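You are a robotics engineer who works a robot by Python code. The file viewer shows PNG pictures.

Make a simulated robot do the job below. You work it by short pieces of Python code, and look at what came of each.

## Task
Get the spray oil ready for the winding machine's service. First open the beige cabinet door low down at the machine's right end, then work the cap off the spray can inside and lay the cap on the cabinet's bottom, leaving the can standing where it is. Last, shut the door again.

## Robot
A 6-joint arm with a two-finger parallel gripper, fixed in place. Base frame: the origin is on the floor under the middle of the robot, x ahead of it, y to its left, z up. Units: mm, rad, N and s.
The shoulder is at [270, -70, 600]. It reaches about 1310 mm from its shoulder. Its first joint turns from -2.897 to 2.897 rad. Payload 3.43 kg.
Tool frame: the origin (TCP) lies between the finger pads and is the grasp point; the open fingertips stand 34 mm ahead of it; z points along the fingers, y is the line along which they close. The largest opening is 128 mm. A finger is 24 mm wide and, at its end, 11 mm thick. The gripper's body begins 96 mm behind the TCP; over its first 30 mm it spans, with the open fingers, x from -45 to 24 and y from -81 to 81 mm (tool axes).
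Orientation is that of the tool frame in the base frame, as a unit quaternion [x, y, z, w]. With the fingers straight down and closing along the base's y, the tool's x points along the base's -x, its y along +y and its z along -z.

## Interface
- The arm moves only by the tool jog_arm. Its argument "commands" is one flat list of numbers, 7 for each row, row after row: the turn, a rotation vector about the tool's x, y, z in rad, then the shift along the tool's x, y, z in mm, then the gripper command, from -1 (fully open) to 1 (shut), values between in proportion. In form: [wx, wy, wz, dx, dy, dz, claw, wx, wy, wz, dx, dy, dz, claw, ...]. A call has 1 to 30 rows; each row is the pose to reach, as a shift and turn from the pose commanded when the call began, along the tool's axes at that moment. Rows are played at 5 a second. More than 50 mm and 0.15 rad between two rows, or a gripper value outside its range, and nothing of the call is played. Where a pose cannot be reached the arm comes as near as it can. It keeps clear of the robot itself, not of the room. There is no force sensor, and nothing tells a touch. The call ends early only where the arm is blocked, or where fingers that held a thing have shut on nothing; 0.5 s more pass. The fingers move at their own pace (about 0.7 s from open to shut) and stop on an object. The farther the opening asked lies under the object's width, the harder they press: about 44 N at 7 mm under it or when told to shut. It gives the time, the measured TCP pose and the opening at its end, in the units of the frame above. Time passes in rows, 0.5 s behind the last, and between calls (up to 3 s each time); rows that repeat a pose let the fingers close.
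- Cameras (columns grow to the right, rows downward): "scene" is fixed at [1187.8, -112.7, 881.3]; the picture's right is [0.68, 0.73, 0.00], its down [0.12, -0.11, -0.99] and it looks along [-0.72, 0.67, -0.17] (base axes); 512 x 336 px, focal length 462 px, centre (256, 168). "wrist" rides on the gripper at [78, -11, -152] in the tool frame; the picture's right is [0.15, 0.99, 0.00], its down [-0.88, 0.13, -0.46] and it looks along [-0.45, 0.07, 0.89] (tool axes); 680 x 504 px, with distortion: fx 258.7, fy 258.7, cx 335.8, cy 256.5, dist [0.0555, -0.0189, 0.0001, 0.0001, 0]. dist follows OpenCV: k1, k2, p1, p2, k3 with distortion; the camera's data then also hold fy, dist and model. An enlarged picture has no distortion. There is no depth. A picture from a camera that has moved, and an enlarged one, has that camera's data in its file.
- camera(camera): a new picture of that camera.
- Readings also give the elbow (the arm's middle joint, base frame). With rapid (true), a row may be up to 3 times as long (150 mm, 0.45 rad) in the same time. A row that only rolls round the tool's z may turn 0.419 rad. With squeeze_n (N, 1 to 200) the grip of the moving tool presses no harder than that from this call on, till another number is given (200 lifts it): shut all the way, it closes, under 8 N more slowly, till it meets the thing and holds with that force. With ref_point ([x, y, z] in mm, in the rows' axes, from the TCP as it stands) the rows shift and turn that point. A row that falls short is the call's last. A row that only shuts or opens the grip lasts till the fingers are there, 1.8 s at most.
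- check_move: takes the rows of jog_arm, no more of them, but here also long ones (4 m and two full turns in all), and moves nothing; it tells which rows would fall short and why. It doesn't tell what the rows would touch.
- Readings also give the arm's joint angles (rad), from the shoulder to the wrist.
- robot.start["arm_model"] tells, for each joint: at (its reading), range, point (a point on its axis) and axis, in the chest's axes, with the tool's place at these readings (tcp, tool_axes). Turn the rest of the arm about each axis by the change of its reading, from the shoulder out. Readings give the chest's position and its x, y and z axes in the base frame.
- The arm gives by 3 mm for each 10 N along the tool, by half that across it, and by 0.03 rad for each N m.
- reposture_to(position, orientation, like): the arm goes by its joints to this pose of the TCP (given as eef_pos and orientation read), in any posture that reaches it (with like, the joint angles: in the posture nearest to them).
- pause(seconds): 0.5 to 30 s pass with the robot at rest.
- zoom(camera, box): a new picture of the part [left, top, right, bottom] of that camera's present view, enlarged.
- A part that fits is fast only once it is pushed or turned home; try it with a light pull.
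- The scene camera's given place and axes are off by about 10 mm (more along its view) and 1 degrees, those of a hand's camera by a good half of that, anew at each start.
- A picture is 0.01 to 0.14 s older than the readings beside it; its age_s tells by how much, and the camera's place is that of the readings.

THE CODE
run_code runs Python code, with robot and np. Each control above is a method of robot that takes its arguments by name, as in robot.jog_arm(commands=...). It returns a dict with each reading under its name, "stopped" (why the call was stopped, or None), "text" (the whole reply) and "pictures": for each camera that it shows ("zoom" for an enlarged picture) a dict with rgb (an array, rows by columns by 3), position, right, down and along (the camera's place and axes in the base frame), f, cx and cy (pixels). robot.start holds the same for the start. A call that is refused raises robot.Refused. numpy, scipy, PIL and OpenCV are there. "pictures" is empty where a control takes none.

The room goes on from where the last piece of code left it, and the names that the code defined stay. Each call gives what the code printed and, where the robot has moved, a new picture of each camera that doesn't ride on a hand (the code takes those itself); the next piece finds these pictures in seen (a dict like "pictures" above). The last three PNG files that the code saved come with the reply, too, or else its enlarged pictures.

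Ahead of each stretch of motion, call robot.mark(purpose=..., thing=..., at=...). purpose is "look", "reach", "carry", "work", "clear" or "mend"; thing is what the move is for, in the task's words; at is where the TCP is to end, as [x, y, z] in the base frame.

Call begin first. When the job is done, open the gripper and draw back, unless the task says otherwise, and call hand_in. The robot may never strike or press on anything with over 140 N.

Request:
begin()

```text
The code runs in /workdir/runs/start0.
clock: 0.0
eef_pos: [127.7, 611.6, 780.0]
orientation: [0.0, 1.0, -0.001, -0.001]
grip_width: 128.3
joint angles: [-1.778, 0.309, 0.0, 1.555, 0.0, 1.276, 1.778]
elbow: [226.1, 140.4, 1135.8]
chest position: [271.0, 1.4, 598.6]
chest axes: [[1.0, 0.0, -0.0009], [0.0, 1.0, -0.0013], [0.0009, 0.0013, 1.0]]
at 0 s; pictures: scene
```

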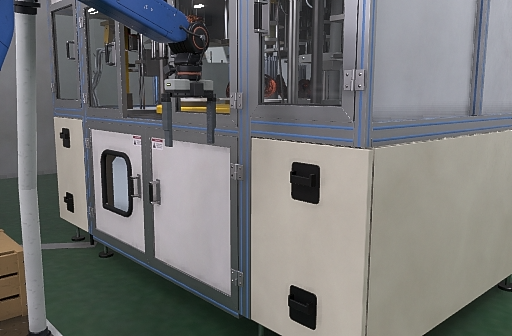

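```python
from PIL import Image
s=robot.start
for k,v in s.items():
    if k!='pictures': print(k,v)
print({k:{a:b for a,b in v.items() if a!='rgb'} for k,v in s['pictures'].items()})
r=robot.camera(camera='wrist')
print({k:{a:b for a,b in v.items() if a!='rgb'} for k,v in r['pictures'].items()})
Image.fromarray(r['pictures']['wrist']['rgb']).save('w0.png')
z=robot.zoom(camera='scene',box=[230,120,400,336])
print({k:{a:b for a,b in v.items() if a!='rgb'} for k,v in z['pictures'].items()}, z['pictures']['zoom']['rgb'].shape)
Image.fromarray(z['pictures']['zoom']['rgb']).save('z0.png')
z=robot.zoom(camera='scene',box=[0,0,512,336])
Image.fromarray(z['pictures']['zoom']['rgb']).save('z1.png')
```

```text
stopped None
text clock: 0.0
eef_pos: [127.7, 611.6, 780.0]
orientation: [0.0, 1.0, -0.001, -0.001]
grip_width: 128.3
joint angles: [-1.778, 0.309, 0.0, 1.555, 0.0, 1.276, 1.778]
elbow: [226.1, 140.4, 1135.8]
chest position: [271.0, 1.4, 598.6]
chest axes: [[1.0, 0.0, -0.0009], [0.0, 1.0, -0.0013], [0.0009, 0.0013, 1.0]]
clock 0.0
eef_pos [127.7, 611.6, 780.0]
orientation [0.0, 1.0, -0.001, -0.001]
grip_width 128.3
joint angles [-1.778, 0.309, 0.0, 1.555, 0.0, 1.276, 1.778]
elbow [226.1, 140.4, 1135.8]
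chest position [271.0, 1.4, 598.6]
chest axes [[1.0, 0.0, -0.0009], [0.0, 1.0, -0.0013], [0.0009, 0.0013, 1.0]]
arm_model {'at': [-1.77901, 0.30945, 0.0, 1.55561, -0.00017, 1.27584, 1.77919], 'range': [[-2.86234, 2.86234], [-1.46608, 2.05949], [0.0, 0.0], [0.03491, 2.56563], [-2.86234, 2.86234], [-2.00713, 2.00713], [-3.00197, 3.00197]], 'point': [[-0.4, -70.6, -163.6], [-0.6, -70.8, 1.4], [-11.5, -19.8, 165.0], [-45.9, 140.9, 533.2], [-79.5, 299.8, 531.0], [-145.0, 610.3, 435.2], [-144.9, 610.5, 365.2]], 'axis': [[0.0009, 0.0013, -1.0], [-0.9784, -0.2067, -0.0012], [0.0, 0.0, 0.0], [-0.9784, -0.2067, -0.0012], [-0.1976, 0.9367, -0.289], [-0.9784, -0.2068, -0.0014], [0.001, 0.002, -1.0]], 'slides': [False, False, False, False, False, False, False], 'tcp': [-144.7, 610.8, 184.2], 'tool_axes': [[-1.0, 0.0001, -0.001], [0.0001, 1.0, 0.002], [0.001, 0.002, -1.0]]}
{'scene': {'position': array([1187.8, -112.7,  881.3]), 'right': array([0.6791, 0.7341, 0.    ]), 'down': array([ 0.1239, -0.1146, -0.9856]), 'along': array([-0.7236,  0.6693, -0.1688]), 'f': 461.6, 'cx': 256.0, 'cy': 168.0, 'age_s': 0.02}, 'wrist': {'position': array([ 51.2, 602.1, 932.4]), 'right': array([-0.1462,  0.9892, -0.001 ]), 'down': array([0.8805, 0.1306, 0.4557]), 'along': array([ 0.4508,  0.0658, -0.8902]), 'f': 258.7, 'cx': 335.8, 'cy': 256.5, 'fy': 258.7, 'dist': array([ 0.0555, -0.0189,  0.0001,  0.0001,  0.    ]), 'model': 'radial', 'age_s': 0.049}}
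{'wrist': {'position': array([ 51.2, 602.1, 932.4]), 'right': array([-0.1462,  0.9892, -0.001 ]), 'down': array([0.8805, 0.1306, 0.4557]), 'along': array([ 0.4508,  0.0658, -0.8902]), 'f': 258.7, 'cx': 335.8, 'cy': 256.5, 'fy': 258.7, 'dist': array([ 0.0555, -0.0189,  0.0001,  0.0001,  0.    ]), 'model': 'radial', 'age_s': 0.049}}
{'zoom': {'position': array([1187.8, -112.7,  881.3]), 'right': array([0.6791, 0.7341, 0.    ]), 'down': array([ 0.1239, -0.1146, -0.9856]), 'along': array([-0.7236,  0.6693, -0.1688]), 'f': 718.0, 'cx': 164.2, 'cy': 74.7, 'age_s': 0.02}} (336, 512, 3)
at 0 s; pictures: w0.png, z0.png, z1.png
```

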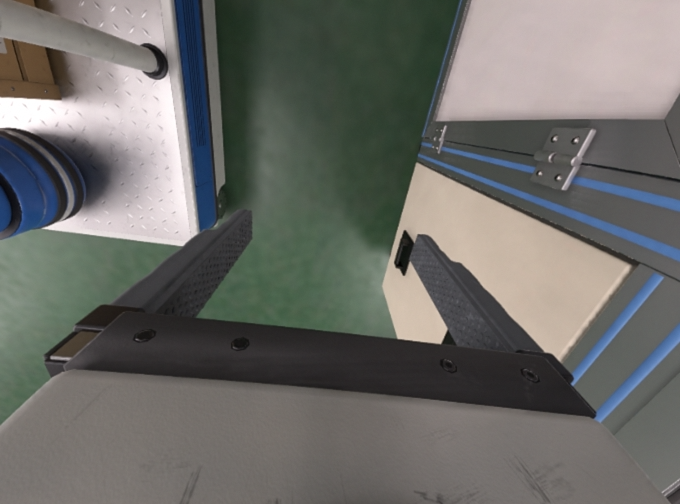

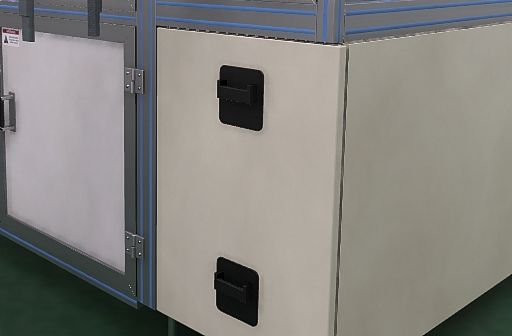

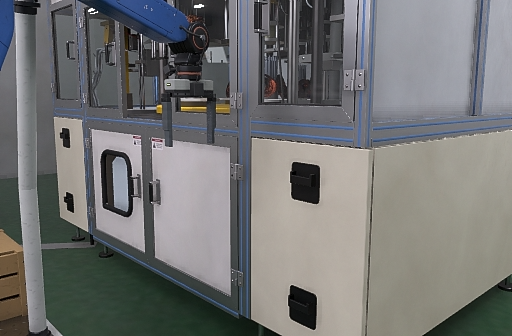

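```python
def Z(cam,box,name,scale=2):
    z=robot.zoom(camera=cam,box=box)['pictures']['zoom']
    im=Image.fromarray(z['rgb'])
    if scale!=1: im=im.resize((int(im.width*scale),int(im.height*scale)),Image.LANCZOS)
    im.save(name)
    print(name,{a:b for a,b in z.items() if a!='rgb'},z['rgb'].shape)
    return z
za=Z('scene',[265,153,350,209],'za.png')
zb=Z('scene',[265,279,350,335],'zb.png')
zc=Z('wrist',[350,200,490,305],'zc.png',1.5)
```

```text
za.png {'position': array([1187.8, -112.7,  881.3]), 'right': array([0.6791, 0.7341, 0.    ]), 'down': array([ 0.1239, -0.1146, -0.9856]), 'along': array([-0.7236,  0.6693, -0.1688]), 'f': 2769.5, 'cx': -53.0, 'cy': 90.0, 'age_s': 0.02} (336, 512, 3)
zb.png {'position': array([1187.8, -112.7,  881.3]), 'right': array([0.6791, 0.7341, 0.    ]), 'down': array([ 0.1239, -0.1146, -0.9856]), 'along': array([-0.7236,  0.6693, -0.1688]), 'f': 2769.5, 'cx': -53.0, 'cy': -666.0, 'age_s': 0.02} (336, 512, 3)
zc.png {'position': array([ 51.2, 602.1, 932.4]), 'right': array([-0.1462,  0.9892, -0.001 ]), 'down': array([0.8805, 0.1306, 0.4557]), 'along': array([ 0.4508,  0.0658, -0.8902]), 'f': 1250.8, 'cx': -60.9, 'cy': 272.5, 'age_s': 0.049} (507, 680, 3)
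at 0 s; pictures: za.png, zb.png, zc.png
```

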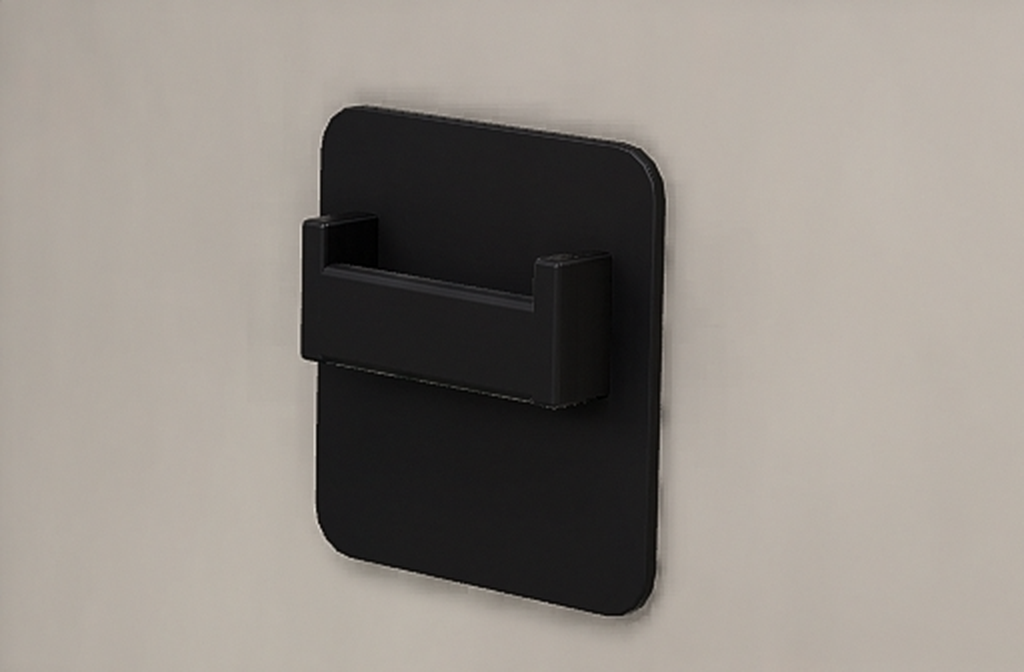

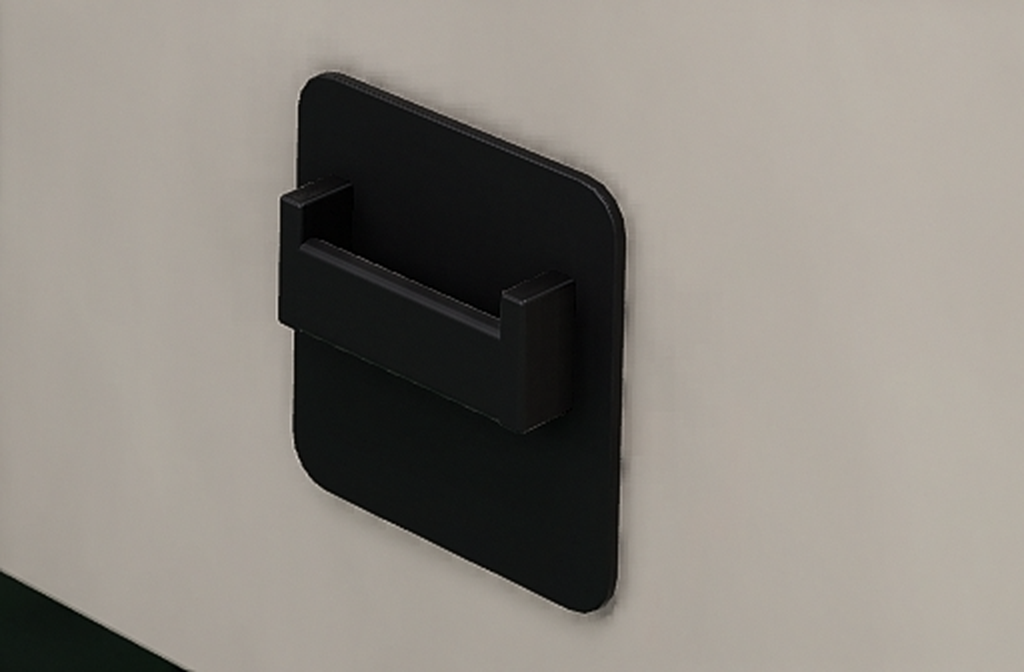

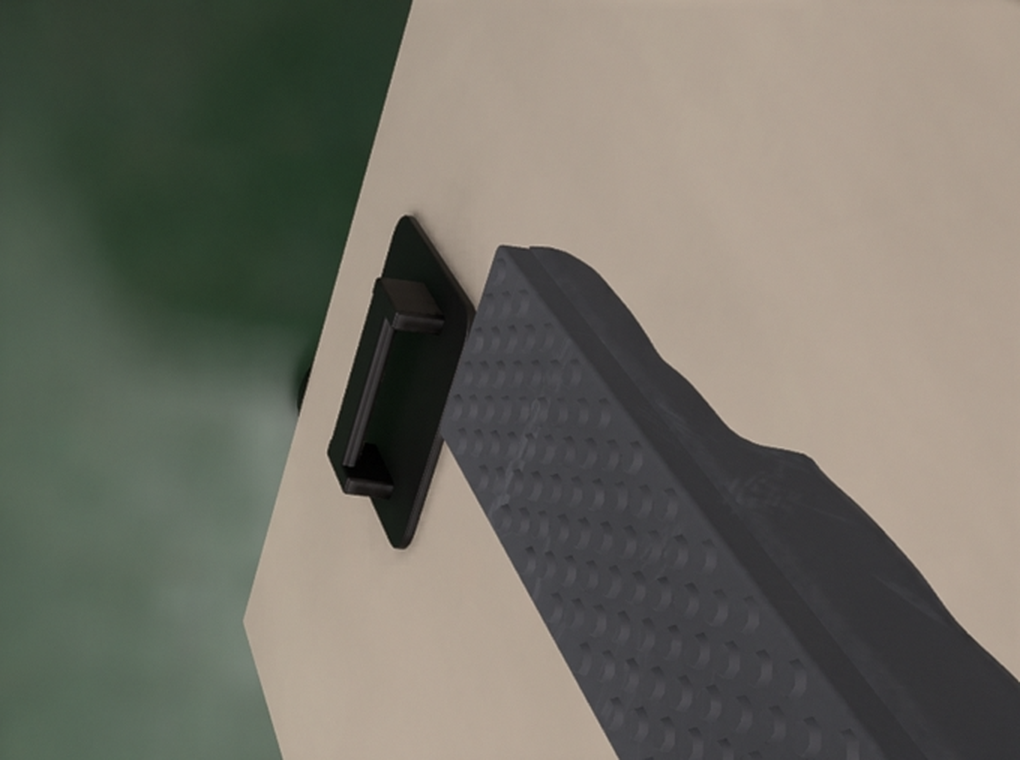

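```python
import cv2
from scipy.spatial.transform import Rotation as R
np.set_printoptions(precision=3,suppress=True)
def ray(p,u,v,scale=1):
    u=(u+0.5)/scale-0.5 if scale!=1 else u; v=(v+0.5)/scale-0.5 if scale!=1 else v
    if 'dist' in p and p.get('dist') is not None:
        K=np.array([[p['f'],0,p['cx']],[0,p.get('fy',p['f']),p['cy']],[0,0,1]])
        x,y=cv2.undistortPoints(np.array([[[u,v]]],float),K,np.array(p['dist'])).ravel()
    else: x,y=(u-p['cx'])/p['f'],(v-p['cy'])/p['f']
    d=np.array(p['along'])+x*np.array(p['right'])+y*np.array(p['down'])
    return np.array(p['position'],float),d/np.linalg.norm(d)
def tri(*rays):
    A=np.zeros((3,3));b=np.zeros(3)
    for o,d in rays:
        M=np.eye(3)-np.outer(d,d);A+=M;b+=M@o
    X=np.linalg.solve(A,b)
    return X,[round(float(np.linalg.norm(np.cross(X-o,d))),1) for o,d in rays]
def hit(r,ax,val):
    o,d=r; return o+d*(val-o[ax])/d[ax]
def proj(p,X):
    d=np.array(X,float)-p['position']; x=d@p['right']/(d@p['along']); y=d@p['down']/(d@p['along'])
    if p.get('dist') is not None:
        k=p['dist'];r2=x*x+y*y;s_=1+k[0]*r2+k[1]*r2*r2;x*=s_;y*=s_
    return np.array([p['cx']+p['f']*x,p['cy']+p['f']*y])
S0=robot.start['pictures']['scene'];W0=robot.start['pictures']['wrist']
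print(tri(ray(zb,283,196,2),ray(zc,395,315,1.5)))
print(tri(ray(zb,522,303,2),ray(zc,344,491,1.5)))
print('door TL',tri(ray(S0,251,138),ray(W0,636,265)))
print('door BL',tri(ray(S0,251,319),ray(W0,417,163)))
print('hinge up',tri(ray(S0,236,171),ray(W0,556,158)))
zd=Z('scene',[330,125,415,181],'zd.png')
ze=Z('scene',[215,115,300,171],'ze.png')
zf=Z('wrist',[520,180,680,400],'zf.png',1.5)
```

```text
(array([313.756, 826.562, 281.327]), [0.5, 0.5])
(array([391.255, 826.503, 281.303]), [0.7, 0.7])
door TL (array([119.094, 858.964, 733.959]), [5.5, 5.5])
door BL (array([120.691, 852.364, 122.041]), [0.7, 0.7])
hinge up (array([ 52.529, 849.116, 617.207]), [0.8, 0.8])
zd.png {'position': array([1187.8, -112.7,  881.3]), 'right': array([0.679, 0.734, 0.   ]), 'down': array([ 0.124, -0.115, -0.986]), 'along': array([-0.724,  0.669, -0.169]), 'f': 2769.5, 'cx': -443.0, 'cy': 258.0, 'age_s': 0.02} (336, 512, 3)
ze.png {'position': array([1187.8, -112.7,  881.3]), 'right': array([0.679, 0.734, 0.   ]), 'down': array([ 0.124, -0.115, -0.986]), 'along': array([-0.724,  0.669, -0.169]), 'f': 2769.5, 'cx': 247.0, 'cy': 318.0, 'age_s': 0.02} (336, 512, 3)
zf.png {'position': array([ 51.2, 602.1, 932.4]), 'right': array([-0.146,  0.989, -0.001]), 'down': array([0.88 , 0.131, 0.456]), 'along': array([ 0.451,  0.066, -0.89 ]), 'f': 613.4, 'cx': -127.6, 'cy': 176.8, 'age_s': 0.049} (507, 680, 3)
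at 0 s; pictures: zd.png, ze.png, zf.png
```

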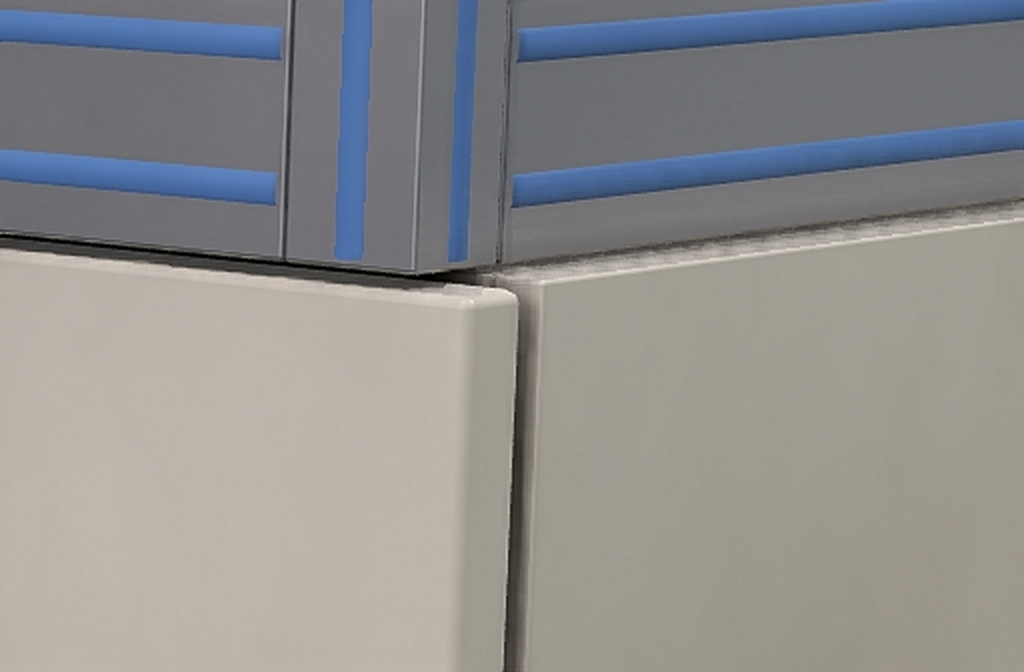

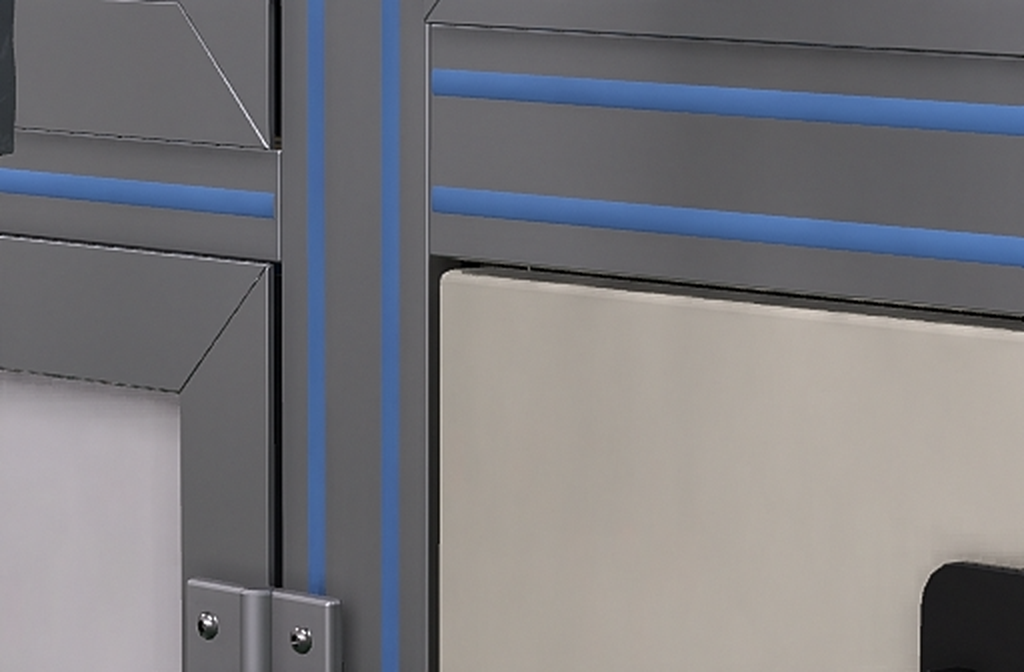

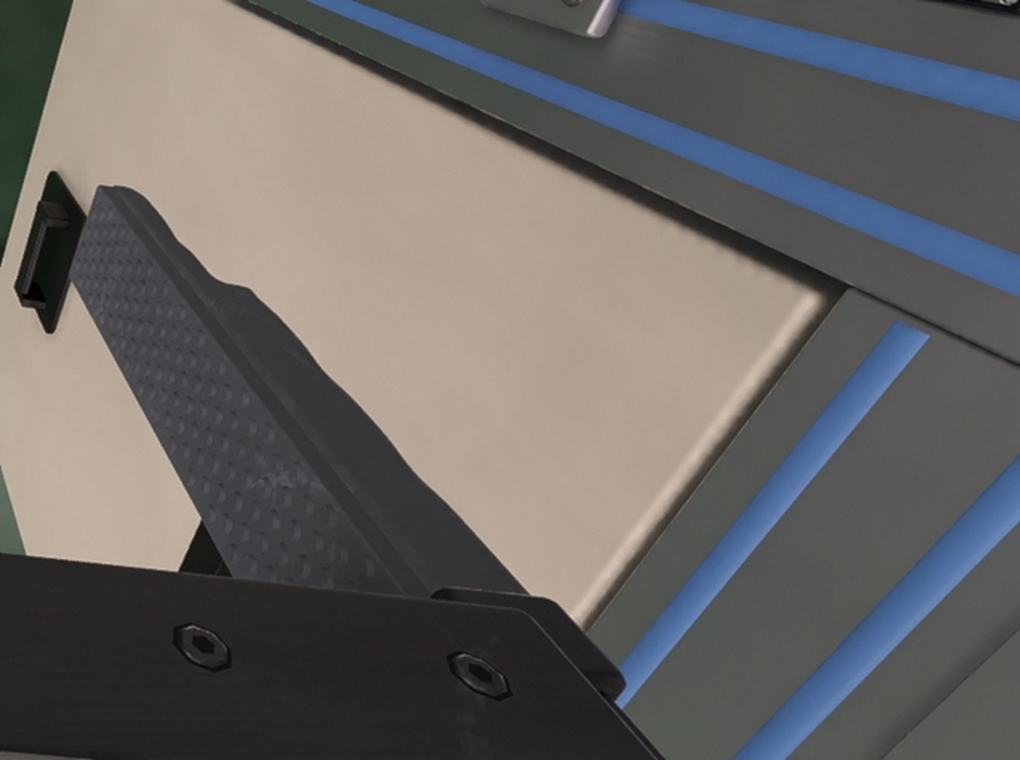

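```python
print('frame corner',tri(ray(ze,430,255,2),ray(zf,848,289,1.5)))
print('blue',tri(ray(ze,433,198,2),ray(zf,912,328,1.5)))
print('doorTL',tri(ray(ze,443,275,2),ray(zf,818,294,1.5)))
for y in (850,855):
    print('TR',hit(ray(zd,468,303,2),1,y),'TL',hit(ray(ze,441,274,2),1,y), 'BR',hit(ray(zc,244,622,1.5),1,y))
for nm,(u,v) in dict(LT=(303,221),LB=(302,357),RT=(556,265),RB=(553,407),barTL=(324,274),barTR=(533,308),barBR=(533,403)).items():
    print(nm,hit(ray(za,u,v,2),1,826.5))
print(hit(ray(za,611,255,2),0,391.5))
zg=Z('scene',[300,140,440,240],'zg.png')
zh=Z('scene',[300,236,440,336],'zh.png')
zi=Z('scene',[200,250,330,336],'zi.png')
```

```text
frame corner (array([116.871, 858.03 , 738.141]), [3.8, 3.8])
blue (array([118.391, 857.694, 753.397]), [4.0, 4.0])
doorTL (array([121.05 , 858.757, 733.058]), [3.7, 3.7])
TR [553.111 850.    733.684] TL [126.548 850.    731.374] BR [556.675 850.    124.405]
TR [549.815 855.    732.918] TL [121.036 855.    730.595] BR [566.87  855.    108.108]
LT [313.576 826.5   652.536]
LB [313.807 826.5   620.017]
RT [391.135 826.5   652.68 ]
RB [391.11  826.5   620.104]
barTL [320.488 826.5   640.84 ]
barTR [384.637 826.5   641.917]
barBR [385.194 826.5   620.101]
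[391.5   845.136 652.67 ]
zg.png {'position': array([1187.8, -112.7,  881.3]), 'right': array([0.679, 0.734, 0.   ]), 'down': array([ 0.124, -0.115, -0.986]), 'along': array([-0.724,  0.669, -0.169]), 'f': 1550.9, 'cx': -127.0, 'cy': 94.1, 'age_s': 0.02} (336, 512, 3)
zh.png {'position': array([1187.8, -112.7,  881.3]), 'right': array([0.679, 0.734, 0.   ]), 'down': array([ 0.124, -0.115, -0.986]), 'along': array([-0.724,  0.669, -0.169]), 'f': 1550.9, 'cx': -127.0, 'cy': -228.5, 'age_s': 0.02} (336, 512, 3)
zi.png {'position': array([1187.8, -112.7,  881.3]), 'right': array([0.679, 0.734, 0.   ]), 'down': array([ 0.124, -0.115, -0.986]), 'along': array([-0.724,  0.669, -0.169]), 'f': 1803.4, 'cx': 220.8, 'cy': -320.4, 'age_s': 0.02} (336, 512, 3)
at 0 s; pictures: zg.png, zh.png, zi.png
```

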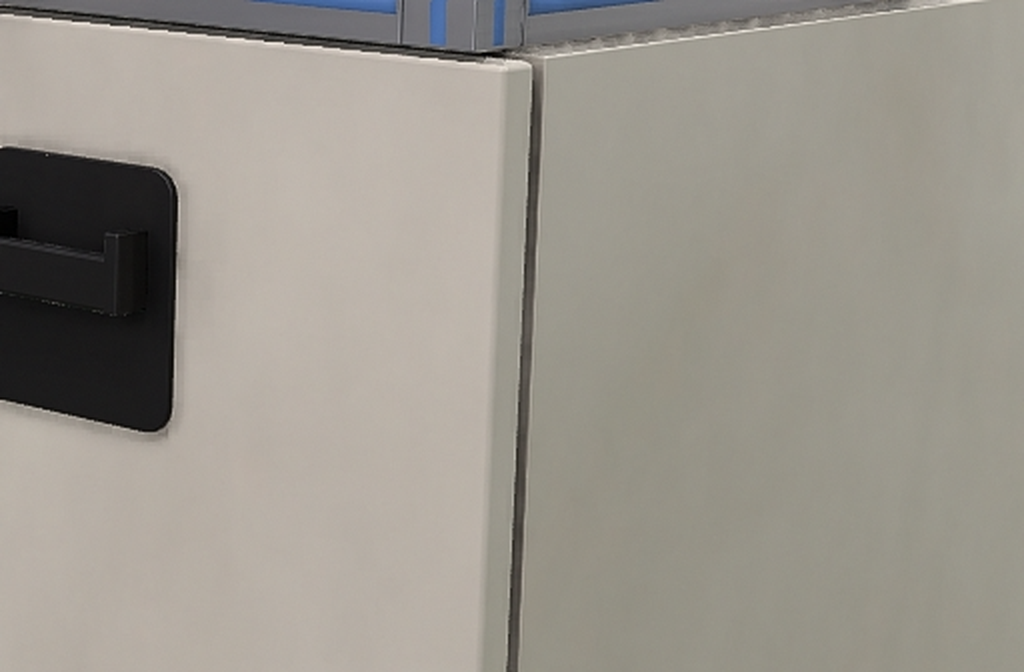

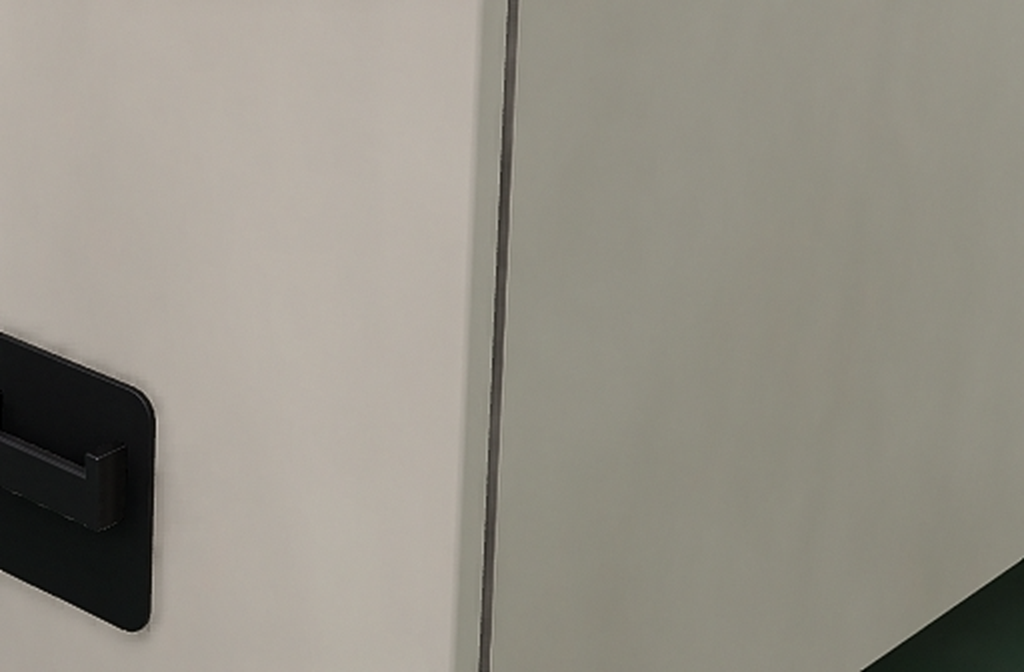

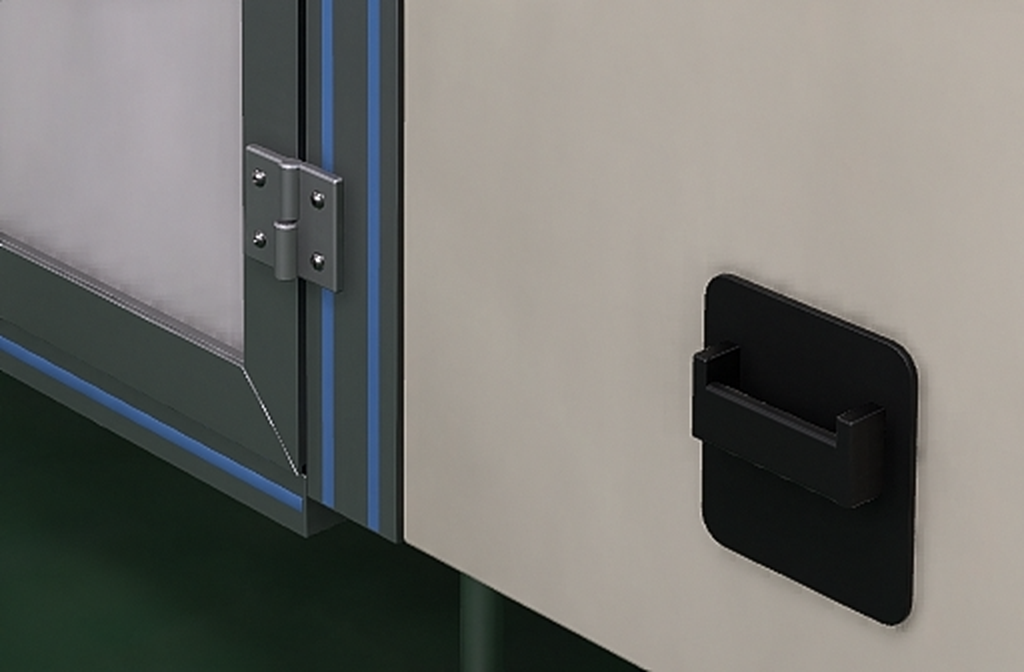

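```python
from scipy.optimize import least_squares
from scipy.spatial.transform import Slerp
AM=robot.start['arm_model'];CP=np.array(robot.start['chest position']);CA=np.array(robot.start['chest axes']).T
q0=np.array(AM['at']);PT=np.array(AM['point']);AX=np.array(AM['axis']);RG=np.array(AM['range'])
idx=[0,1,3,4,5,6]
def fk(q,pts=False):
    Rm=np.eye(3);t=np.zeros(3);P=[]
    for i in range(7):
        P.append(CP+CA@(Rm@PT[i]+t))
        if i==2: continue
        Ri=R.from_rotvec(AX[i]/np.linalg.norm(AX[i])*(q[i]-q0[i])).as_matrix()
        t=t+Rm@(PT[i]-Ri@PT[i]);Rm=Rm@Ri
    p=CP+CA@(Rm@np.array(AM['tcp'])+t);Rt=R.from_matrix(CA@Rm@np.array(AM['tool_axes']).T)
    return (p,Rt,np.array(P)) if pts else (p,Rt)
def ik(p,Rt,seed):
    def f(x):
        q=np.zeros(7);q[idx]=x;a,b=fk(q)
        return np.r_[(a-p)/300,(b*Rt.inv()).as_rotvec()]
    s=least_squares(f,np.clip(np.array(seed)[idx],RG[idx,0]+1e-4,RG[idx,1]-1e-4),bounds=(RG[idx,0],RG[idx,1]))
    q=np.zeros(7);q[idx]=s.x
    return q,round(float(np.linalg.norm(s.fun)),4)
def axes(x,z):
    z=np.array(z,float);z/=np.linalg.norm(z);x=np.array(x,float);x-=z*(x@z);x/=np.linalg.norm(x)
    return R.from_matrix(np.c_[x,np.cross(z,x),z])
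print(fk(q0)[0],fk(q0)[1].as_quat())
RH=axes([-1,0,0],[0,1,0])
qa,e=ik(np.array([352,730,631]),RH,[-1.5,0.4,0,2,0,-0.8,1.57]);print(qa,e)
for s_ in np.linspace(0,1,9):
    p,Rt=fk(q0+(qa-q0)*s_);print(p,Rt.apply([0,0,34])+p)
for name,H,sg in (('left',np.array([122,852,631]),-1),('right',np.array([554,852,631]),1)):
    q=qa
    for a in range(0,121,15):
        Rz=R.from_euler('z',sg*a,degrees=True);p=H+Rz.apply(np.array([352,808,631])-H)
        q,e=ik(p,Rz*RH,q);print(name,a,p,q,e)
```

```text
[126.466 612.439 782.136] [0. 1. 0. 0.]
[-1.423  0.541  0.     2.224 -0.158 -1.198  1.629] 0.0
[126.466 612.439 782.136] [126.469 612.463 748.136]
[152.751 668.443 727.381] [152.216 675.118 694.047]
[182.589 715.221 683.634] [181.855 728.295 652.257]
[214.11  750.96  650.912] [213.383 769.917 622.697]
[245.657 774.269 628.869] [245.031 798.365 604.89 ]
[275.917 784.186 616.854] [275.419 812.487 598.018]
[303.996 780.159 613.967] [303.627 811.582 600.988]
[329.408 762.027 619.108] [329.189 795.375 612.484]
[352. 730. 631.] [352. 764. 631.]
left 0 [352. 808. 631.] [-1.441  0.613  0.     2.047 -0.146 -1.094  1.638] 0.0
left 15 [332.775 749.971 631.   ] [-1.575  0.561  0.     2.173  0.289 -1.178  1.458] 0.0
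left 30 [299.186 698.895 631.   ] [-1.745  0.545  0.     2.213  0.735 -1.28   1.317] 0.0
left 45 [253.522 658.253 631.   ] [-1.91   0.567  0.     2.158  1.159 -1.396  1.191] 0.0
left 60 [198.895 630.814 631.   ] [-2.037  0.625  0.     2.019  1.52  -1.543  1.074] 0.0
left 75 [139.028 618.449 631.   ] [-2.111  0.714  0.     1.813  1.801 -1.73   0.974] 0.0
left 90 [ 78. 622. 631.] [-2.141  0.83   0.     1.551  2.006 -1.952  0.895] 0.0
left 105 [ 19.971 641.225 631.   ] [-2.147  0.891  0.     1.371  2.156 -2.007  0.875] 0.1925
left 120 [-31.105 674.814 631.   ] [-2.137  0.934  0.     1.231  2.305 -2.007  0.919] 0.4432
right 0 [352. 808. 631.] [-1.441  0.613  0.     2.047 -0.146 -1.094  1.638] 0.0
right 15 [370.271 757.218 631.   ] [-1.296  0.589  0.     2.105 -0.583 -1.189  1.812] 0.0
right 30 [401.063 712.895 631.   ] [-1.145  0.602  0.     2.074 -1.001 -1.306  1.959] 0.0
right 45 [442.277 678.052 631.   ] [-1.021  0.651  0.     1.959 -1.367 -1.452  2.091] 0.0
right 60 [491.105 655.063 631.   ] [-0.939  0.731  0.     1.773 -1.657 -1.635  2.206] 0.0
right 75 [544.219 645.495 631.   ] [-0.9    0.842  0.     1.525 -1.871 -1.853  2.303] 0.0
right 90 [598. 650. 631.] [-0.889  0.939  0.     1.287 -2.017 -2.007  2.367] 0.0935
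right 105 [648.782 668.271 631.   ] [-0.891  0.976  0.     1.161 -2.145 -2.007  2.352] 0.3495
right 120 [693.105 699.063 631.   ] [-0.908  1.01   0.     1.046 -2.297 -2.007  2.276] 0.6027
at 0 s; pictures: none, as the robot has not moved
```

```python
class St: pass
C=St();C.p=np.array(robot.start['eef_pos'],float);C.R=R.from_quat(robot.start['orientation']);C.g=-1.0;C.last=robot.start
def gw(w): return float(np.clip(1-2*w/128,-1,1))
def rows_of(path):
    out=[]
    for p,Rt,g in path:
        out+=list((C.R.inv()*Rt).as_rotvec())+list(C.R.inv().apply(np.array(p,float)-C.p))+[g]
    return [float(v) for v in out]
def steps(path):
    pp,Rp=C.p,C.R;m=[0,0]
    for p,Rt,g in path:
        m=[max(m[0],np.linalg.norm(p-pp)),max(m[1],(Rp.inv()*Rt).magnitude())];pp,Rp=p,Rt
    return len(path),np.round(m,3)
def chk(path):
    print(steps(path));print(robot.check_move(commands=rows_of(path))['text'])
def go(path,**kw):
    r=robot.jog_arm(commands=rows_of(path),**kw)
    C.p,C.R,C.g=np.array(path[-1][0],float),path[-1][1],path[-1][2];C.last=r
    pm=np.array(r['eef_pos']);Rm=R.from_quat(r['orientation'])
    print('stopped',r['stopped'],'t',r['clock'],'pos',pm,'err',pm-C.p,'rerr',(Rm*C.R.inv()).as_rotvec(),'w',r['grip_width'],'q',r['joint angles'])
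    if r['stopped']: print(r['text'])
    return r
def ease(n):
    s=np.arange(1,n+1)/n
    return 0.4*s+0.6*(3*s*s-2*s**3)
def line(p1,R1,g1,n,start=None):
    p0,R0,g0=start if start else (C.p,C.R,C.g)
    rv=(R0.inv()*R1).as_rotvec()
    return [(p0+(np.array(p1,float)-p0)*s,R0*R.from_rotvec(rv*s),float(np.clip(g0+(g1-g0)*s,-1,1))) for s in ease(n)]
def W(name='w.png',scale=1.5):
    p=robot.camera(camera='wrist')['pictures']['wrist']
    im=Image.fromarray(p['rgb']);im.resize((int(680*scale),int(504*scale)),Image.LANCZOS).save(name);return p
pg=np.array([352,735,631.]);qa,e=ik(pg,RH,qa)
path=[];q=q0.copy()
for s_ in ease(15):
    pt=C.p+(pg-C.p)*np.array([s_,s_**1.6,s_])
    q=q0+(qa-q0)*s_; q[4]=qa[4]*np.clip((s_-0.62)/0.38,0,1)
    def f(x):
        qq=q.copy();qq[[0,1,3]]=x;return fk(qq)[0]-pt
    q[[0,1,3]]=least_squares(f,q[[0,1,3]]).x
    path.append((pt,fk(q)[1],-1+(gw(56)+1)*s_));print(pt,q)
path[-1]=(pg,RH,gw(56))
chk(path)
```

```text
[135.396 612.16  774.888] [-1.766  0.284  0.     1.608 -0.     1.191  1.774]
[146.202 613.878 767.709] [-1.751  0.251  0.     1.674 -0.     1.072  1.767]
[159.64  617.057 758.782] [-1.731  0.216  0.     1.752 -0.     0.925  1.758]
[175.232 621.908 748.425] [-1.708  0.185  0.     1.837 -0.     0.753  1.747]
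[192.498 628.523 736.956] [-1.682  0.161  0.     1.922 -0.     0.563  1.736]
[210.96  636.875 724.691] [-1.655  0.15   0.     2.004 -0.     0.36   1.724]
[230.14  646.816 711.95 ] [-1.627  0.155  0.     2.079 -0.     0.149  1.711]
[249.56  658.091 699.05 ] [-1.6    0.177  0.     2.141 -0.    -0.064  1.698]
[268.74  670.34  686.309] [-1.573  0.214  0.     2.189 -0.004 -0.275  1.685]
[287.202 683.118 674.044] [-1.543  0.266  0.     2.223 -0.038 -0.478  1.673]
[304.468 695.902 662.575] [-1.512  0.326  0.     2.241 -0.07  -0.668  1.661]
[320.06  708.11  652.218] [-1.484  0.389  0.     2.245 -0.098 -0.84   1.651]
[333.498 719.121 643.291] [-1.458  0.451  0.     2.239 -0.123 -0.988  1.642]
[344.304 728.296 636.112] [-1.439  0.505  0.     2.226 -0.143 -1.107  1.635]
[352. 735. 631.] [-1.425  0.545  0.     2.213 -0.157 -1.191  1.63 ]
(15, array([26.082,  0.134]))
every row is in reach
at 0 s; pictures: scene
```

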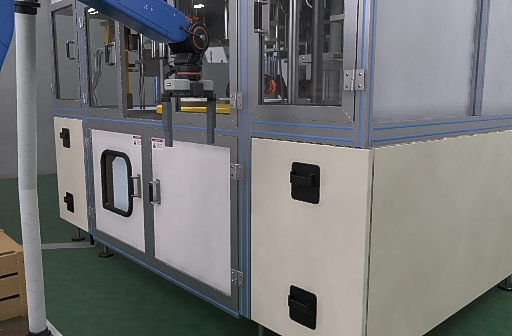

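```python
robot.mark(purpose='reach',thing='beige cabinet door handle',at=[352,808,631])
r=go(path)
W1=W('w1.png')
z1=Z('wrist',[256,170,416,290],'z1.png',1.5)
z2=Z('scene',[240,140,340,206],'z2.png')
```

```text
stopped None t 4.4 pos [351.8 736.7 633. ] err [-0.2  1.7  2. ] rerr [ 0.001  0.    -0.003] w 55.0 q [-1.426, 0.539, 0.0, 2.21, -0.154, -1.187, 1.628]
z1.png {'position': array([275. , 585.4, 620.8]), 'right': array([-0.145, -0.002,  0.989]), 'down': array([ 0.88 , -0.456,  0.129]), 'along': array([0.451, 0.89 , 0.068]), 'f': 1097.0, 'cx': 339.0, 'cy': 364.7, 'age_s': 0.04} (507, 680, 3)
z2.png {'position': array([1187.8, -112.7,  881.3]), 'right': array([0.679, 0.734, 0.   ]), 'down': array([ 0.124, -0.115, -0.986]), 'along': array([-0.724,  0.669, -0.169]), 'f': 2349.8, 'cx': 82.9, 'cy': 142.5, 'age_s': 0.044} (336, 512, 3)
at 4 s; pictures: scene, w1.png, z1.png, z2.png
```

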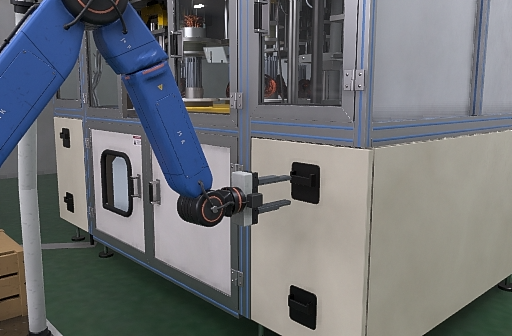

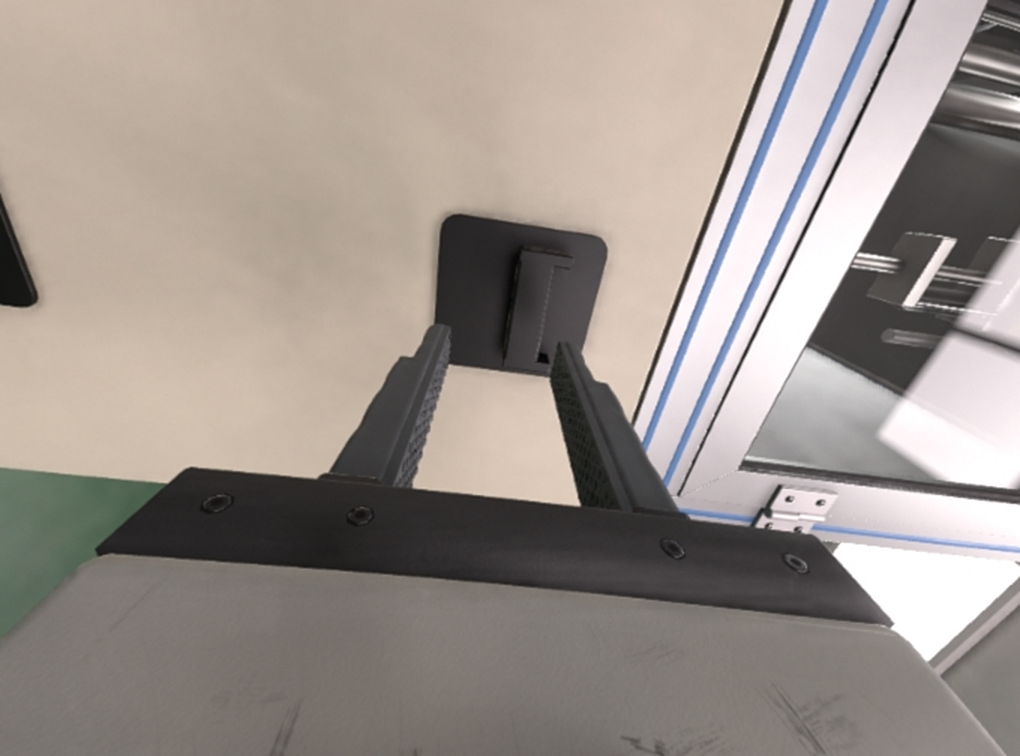

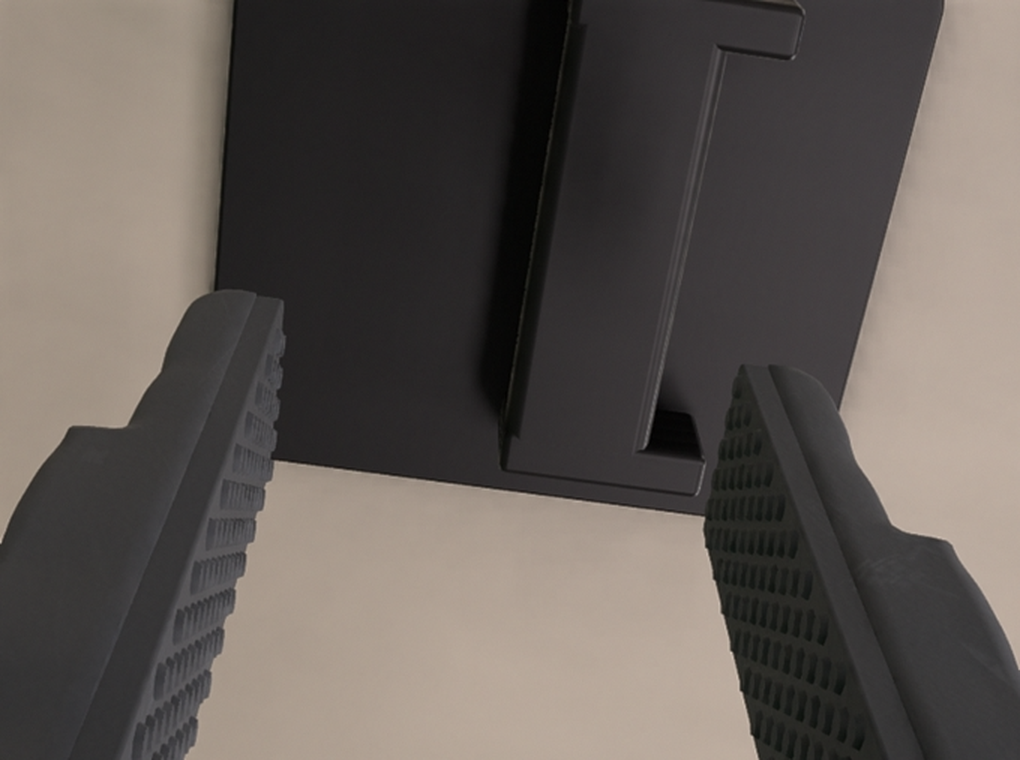

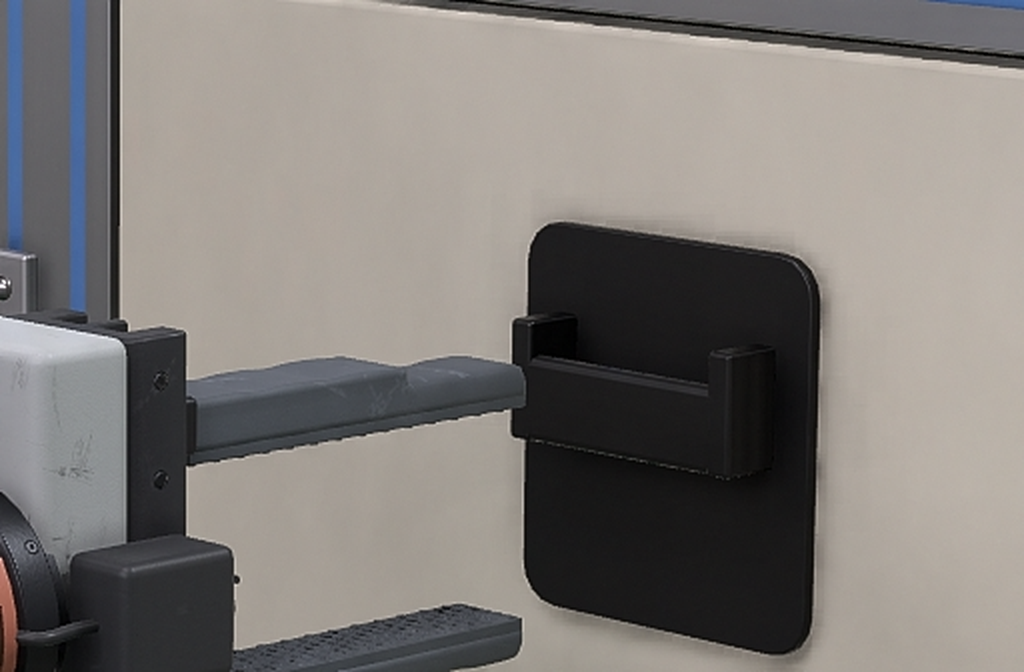

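```python
def pose(r): return np.array(r['eef_pos'],float),R.from_quat(r['orientation'])
P0=pose(robot.start);P1=pose(r)
for p in (W0,zc,zf): p['tool']=P0
for p in (W1,z1): p['tool']=P1
z3=Z('wrist',[420,280,580,400],'z3.png',1.5);z3['tool']=P1
z4=Z('scene',[300,60,440,152],'z4.png')
for sx in (12,-12):
  for sy in (-27.5,27.5):
    X=P1[0]+P1[1].apply([sx,sy,34]);print(sx,sy,proj(z1,X)*1.5,proj(z2,X)*2)
for a,b in (((556,265),(698,494)),((553,407),(502,468)),((303,221),(804,10)),((533,308),(640,451)),((324,274),(719,48))):
    print(tri(ray(za,*a,2),ray(z1,*b,1.5)))
z5=Z('wrist',[280,205,400,295],'z5.png',1.5);z5['tool']=P1
im=np.array(Image.open('z5.png')).astype(float);Image.fromarray((255*(im/255)**0.55).astype('uint8')).save('z5.png')
```

```text
z3.png {'position': array([275. , 585.4, 620.8]), 'right': array([-0.145, -0.002,  0.989]), 'down': array([ 0.88 , -0.456,  0.129]), 'along': array([0.451, 0.89 , 0.068]), 'f': 1110.4, 'cx': -344.4, 'cy': -97.7, 'age_s': 0.04} (507, 680, 3)
z4.png {'position': array([1187.8, -112.7,  881.3]), 'right': array([0.679, 0.734, 0.   ]), 'down': array([ 0.124, -0.115, -0.986]), 'along': array([-0.724,  0.669, -0.169]), 'f': 1685.8, 'cx': -160.3, 'cy': 394.4, 'age_s': 0.044} (336, 512, 3)
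12 -27.5 [297.172 296.288] [438.995 530.908]
12 27.5 [755.995 360.458] [440.833 327.683]
-12 -27.5 [280.162 480.231] [504.732 545.733]
-12 27.5 [715.476 537.833] [507.097 339.731]
(array([386.637, 828.22 , 660.259]), [8.5, 8.5])
(array([386.959, 829.262, 627.828]), [8.7, 8.7])
(array([309.938, 825.953, 660.03 ]), [8.3, 8.3])
(array([380.432, 828.265, 649.537]), [8.5, 8.5])
(array([316.801, 826.428, 648.854]), [8.8, 8.8])
z5.png {'position': array([275. , 585.4, 620.8]), 'right': array([-0.145, -0.002,  0.989]), 'down': array([ 0.88 , -0.456,  0.129]), 'along': array([0.451, 0.89 , 0.068]), 'f': 1458.7, 'cx': 316.3, 'cy': 289.8, 'age_s': 0.04} (507, 680, 3)
at 4 s; pictures: z3.png, z4.png, z5.png
```

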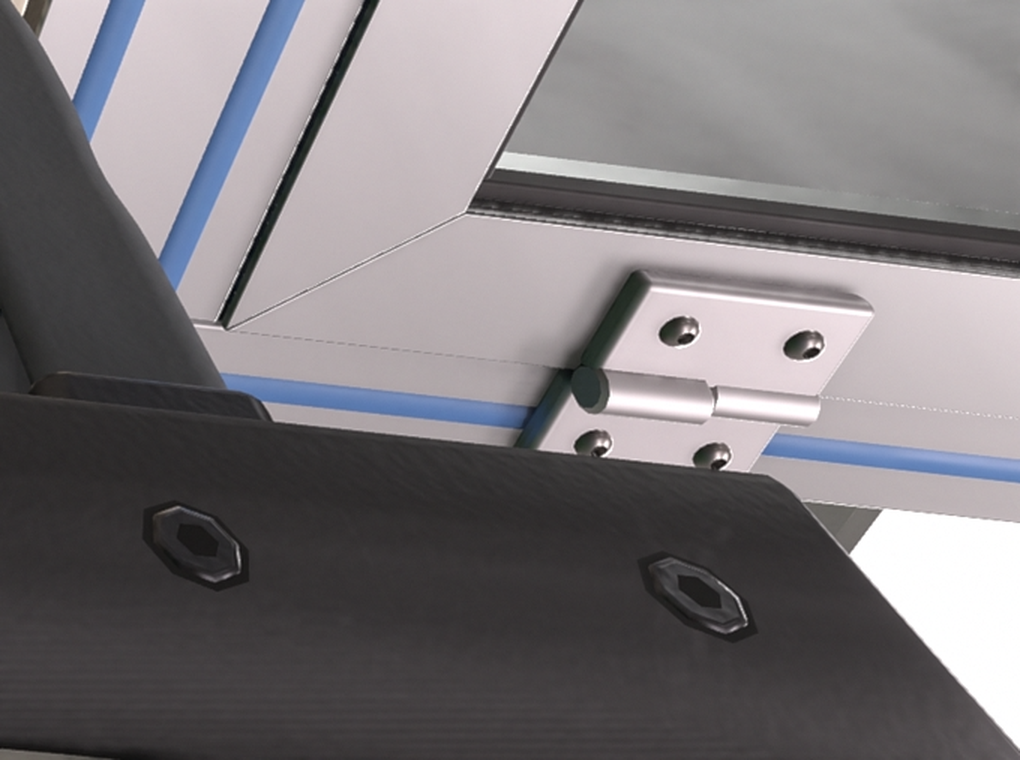

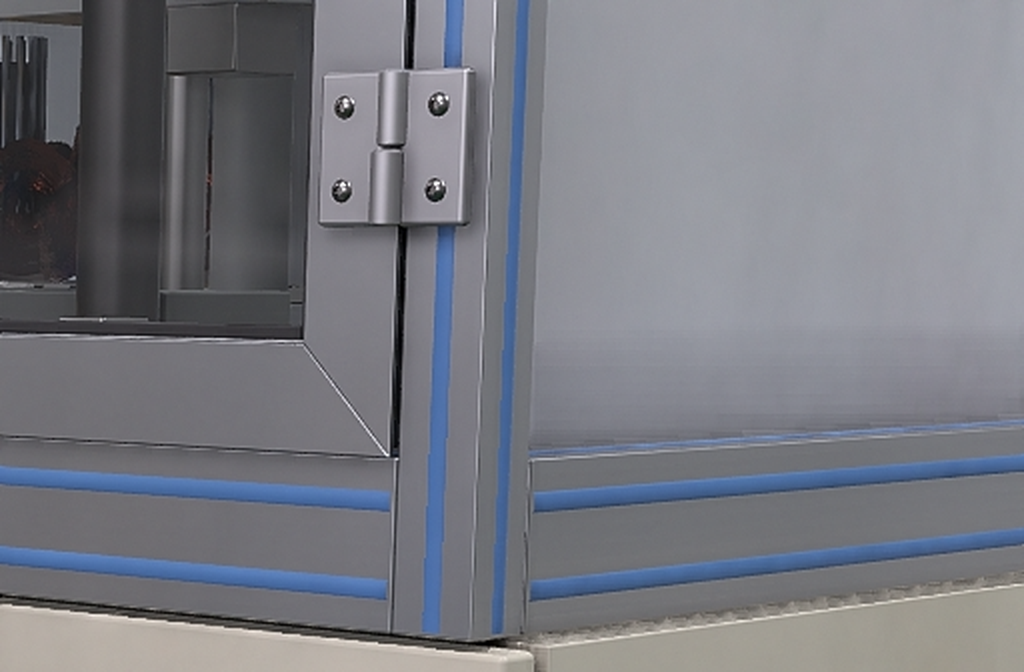

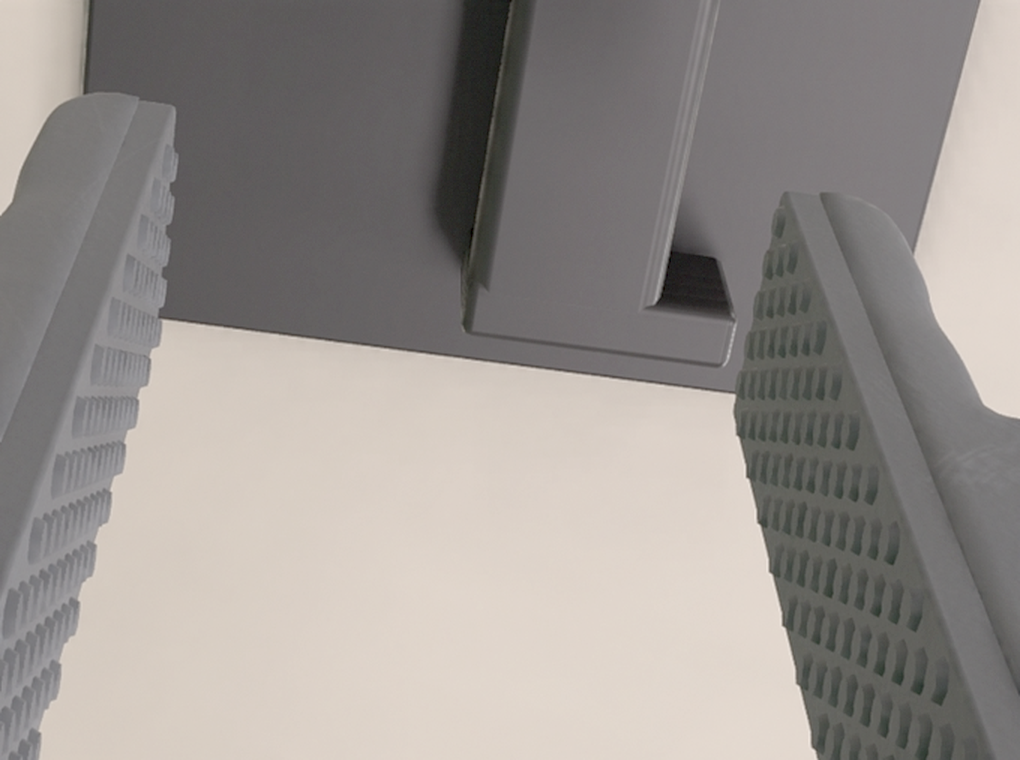

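```python
def corr(p,x):
    q=dict(p);B=np.c_[p['right'],p['down'],p['along']]
    if 'tool' in p:
        Rt=p['tool'][1];q['position']=p['position']+Rt.apply(x[6:9]);B=R.from_rotvec(Rt.apply(x[9:12])).as_matrix()@B
    else:
        q['position']=p['position']+x[0:3];B=R.from_rotvec(x[3:6]).as_matrix()@B
    q['right'],q['down'],q['along']=B.T;return q
OBS={
'uRT':[(za,556,265,2),(z1,698,494,1.5)],'uRB':[(za,553,407,2),(z1,502,468,1.5)],'uLT':[(za,303,221,2),(z1,804,10,1.5)],
'ubR':[(za,533,308,2),(z1,640,451,1.5)],'ubL':[(za,324,274,2),(z1,719,48,1.5)],
'lLT':[(zb,283,196,2),(zc,395,315,1.5)],'lRT':[(zb,522,303,2),(zc,344,491,1.5)],
'fc':[(ze,430,255,2),(zf,848,289,1.5)],'blue':[(ze,433,198,2),(zf,912,328,1.5)],
'm1':[(z4,304,342,2),(z3,467,213,1.5)],'m2':[(z4,387,455,2),(z3,228,329,1.5)],
's1':[(z4,341,190,2),(z3,682,332,1.5)],'s2':[(z4,344,106,2),(z3,806,346,1.5)],
'BL':[(zi,405,541,2),(W0,417,163,1)],
}
KN=[(z1,283,300,1.5,P1,[12,-27.9,34]),(z1,742,365,1.5,P1,[12,27.9,34]),(z1,705,538,1.5,P1,[-12,27.9,34]),
    (z2,525,407,2,P1,[-12,27.9,34]),(z2,521,617,2,P1,[-12,-27.9,34]),(z2,458,603,2,P1,[12,-27.9,34])]
def BA():
    names=list(OBS);X0=np.array([tri(*[ray(*o) for o in OBS[n]])[0] for n in names])
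    def res(x):
        c=x[:12];X=dict(zip(names,x[12:].reshape(-1,3)));o_=[c[:3]/8,c[3:6]/0.012,c[6:9]/4,c[9:12]/0.007]
        for n in names:
            for p,u,v,s in OBS[n]:
                o,d=ray(corr(p,c),u,v,s);o_.append(np.cross(X[n]-o,d)/0.8)
        for p,u,v,s,P,t in KN:
            o,d=ray(corr(p,c),u,v,s);o_.append(np.cross(P[0]+P[1].apply(t)-o,d)/0.6)
        o_+= [(X['uRT']-X['lRT'])[:2]/1,(X['uLT']-X['lLT'])[:2]/1,[(X['uRT']-X['uLT'])[2]/0.5,(X['lRT']-X['lLT'])[2]/0.5]]
        return np.concatenate(o_)
    s=least_squares(res,np.r_[np.zeros(12),X0.ravel()],x_scale='jac')
    print('cost',s.cost,s.x[:12])
    sd=np.sqrt(np.diag(np.linalg.inv(s.jac.T@s.jac)))
    for n,X,d in zip(names,s.x[12:].reshape(-1,3),sd[12:].reshape(-1,3)): print(n,X,d)
    return s.x[:12]
CAL=BA()
def cr(p,u,v,s=1): return ray(corr(p,CAL),u,v,s)
X=tri(cr(za,556,265,2),cr(z1,698,494,1.5))[0]
print('post base',hit(cr(za,611,255,2),0,X[0]+0.5))
for y in (848,852): print('TR',hit(cr(zd,468,303,2),1,y),'TL',hit(cr(ze,441,274,2),1,y))
```

```text
cost 4.9640594071504145 [-3.762  4.361  4.325  0.009  0.005  0.005  2.387 -0.264 -3.874 -0.006
 -0.002 -0.004]
uRT [383.387 827.291 670.389] [0.723 1.069 0.568]
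uRB [383.567 827.151 637.853] [0.756 1.183 0.64 ]
uLT [305.842 827.181 670.349] [0.785 1.178 0.581]
ubR [377.172 826.955 659.64 ] [0.75  1.18  0.648]
ubL [312.683 827.089 658.944] [0.819 1.376 0.678]
lLT [306.338 827.17  300.939] [0.978 1.218 2.116]
lRT [383.204 827.499 300.819] [0.938 1.21  2.119]
fc [112.579 851.032 754.344] [1.178 1.509 1.417]
blue [114.034 850.696 769.215] [1.189 1.529 1.422]
m1 [460.748 848.14  853.657] [1.007 1.378 1.301]
m2 [497.453 847.874 816.214] [1.032 1.353 1.158]
s1 [479.241 841.405 905.305] [1.113 1.463 1.545]
s2 [479.243 841.547 933.206] [1.16  1.517 1.68 ]
BL [117.466 851.567 145.798] [1.828 1.975 3.399]
post base [383.996 845.5   670.413]
TR [547.173 848.    750.817] TL [120.44  848.    750.319]
TR [544.509 852.    750.254] TL [115.991 852.    749.753]
at 4 s; pictures: none, as the robot has not moved
```

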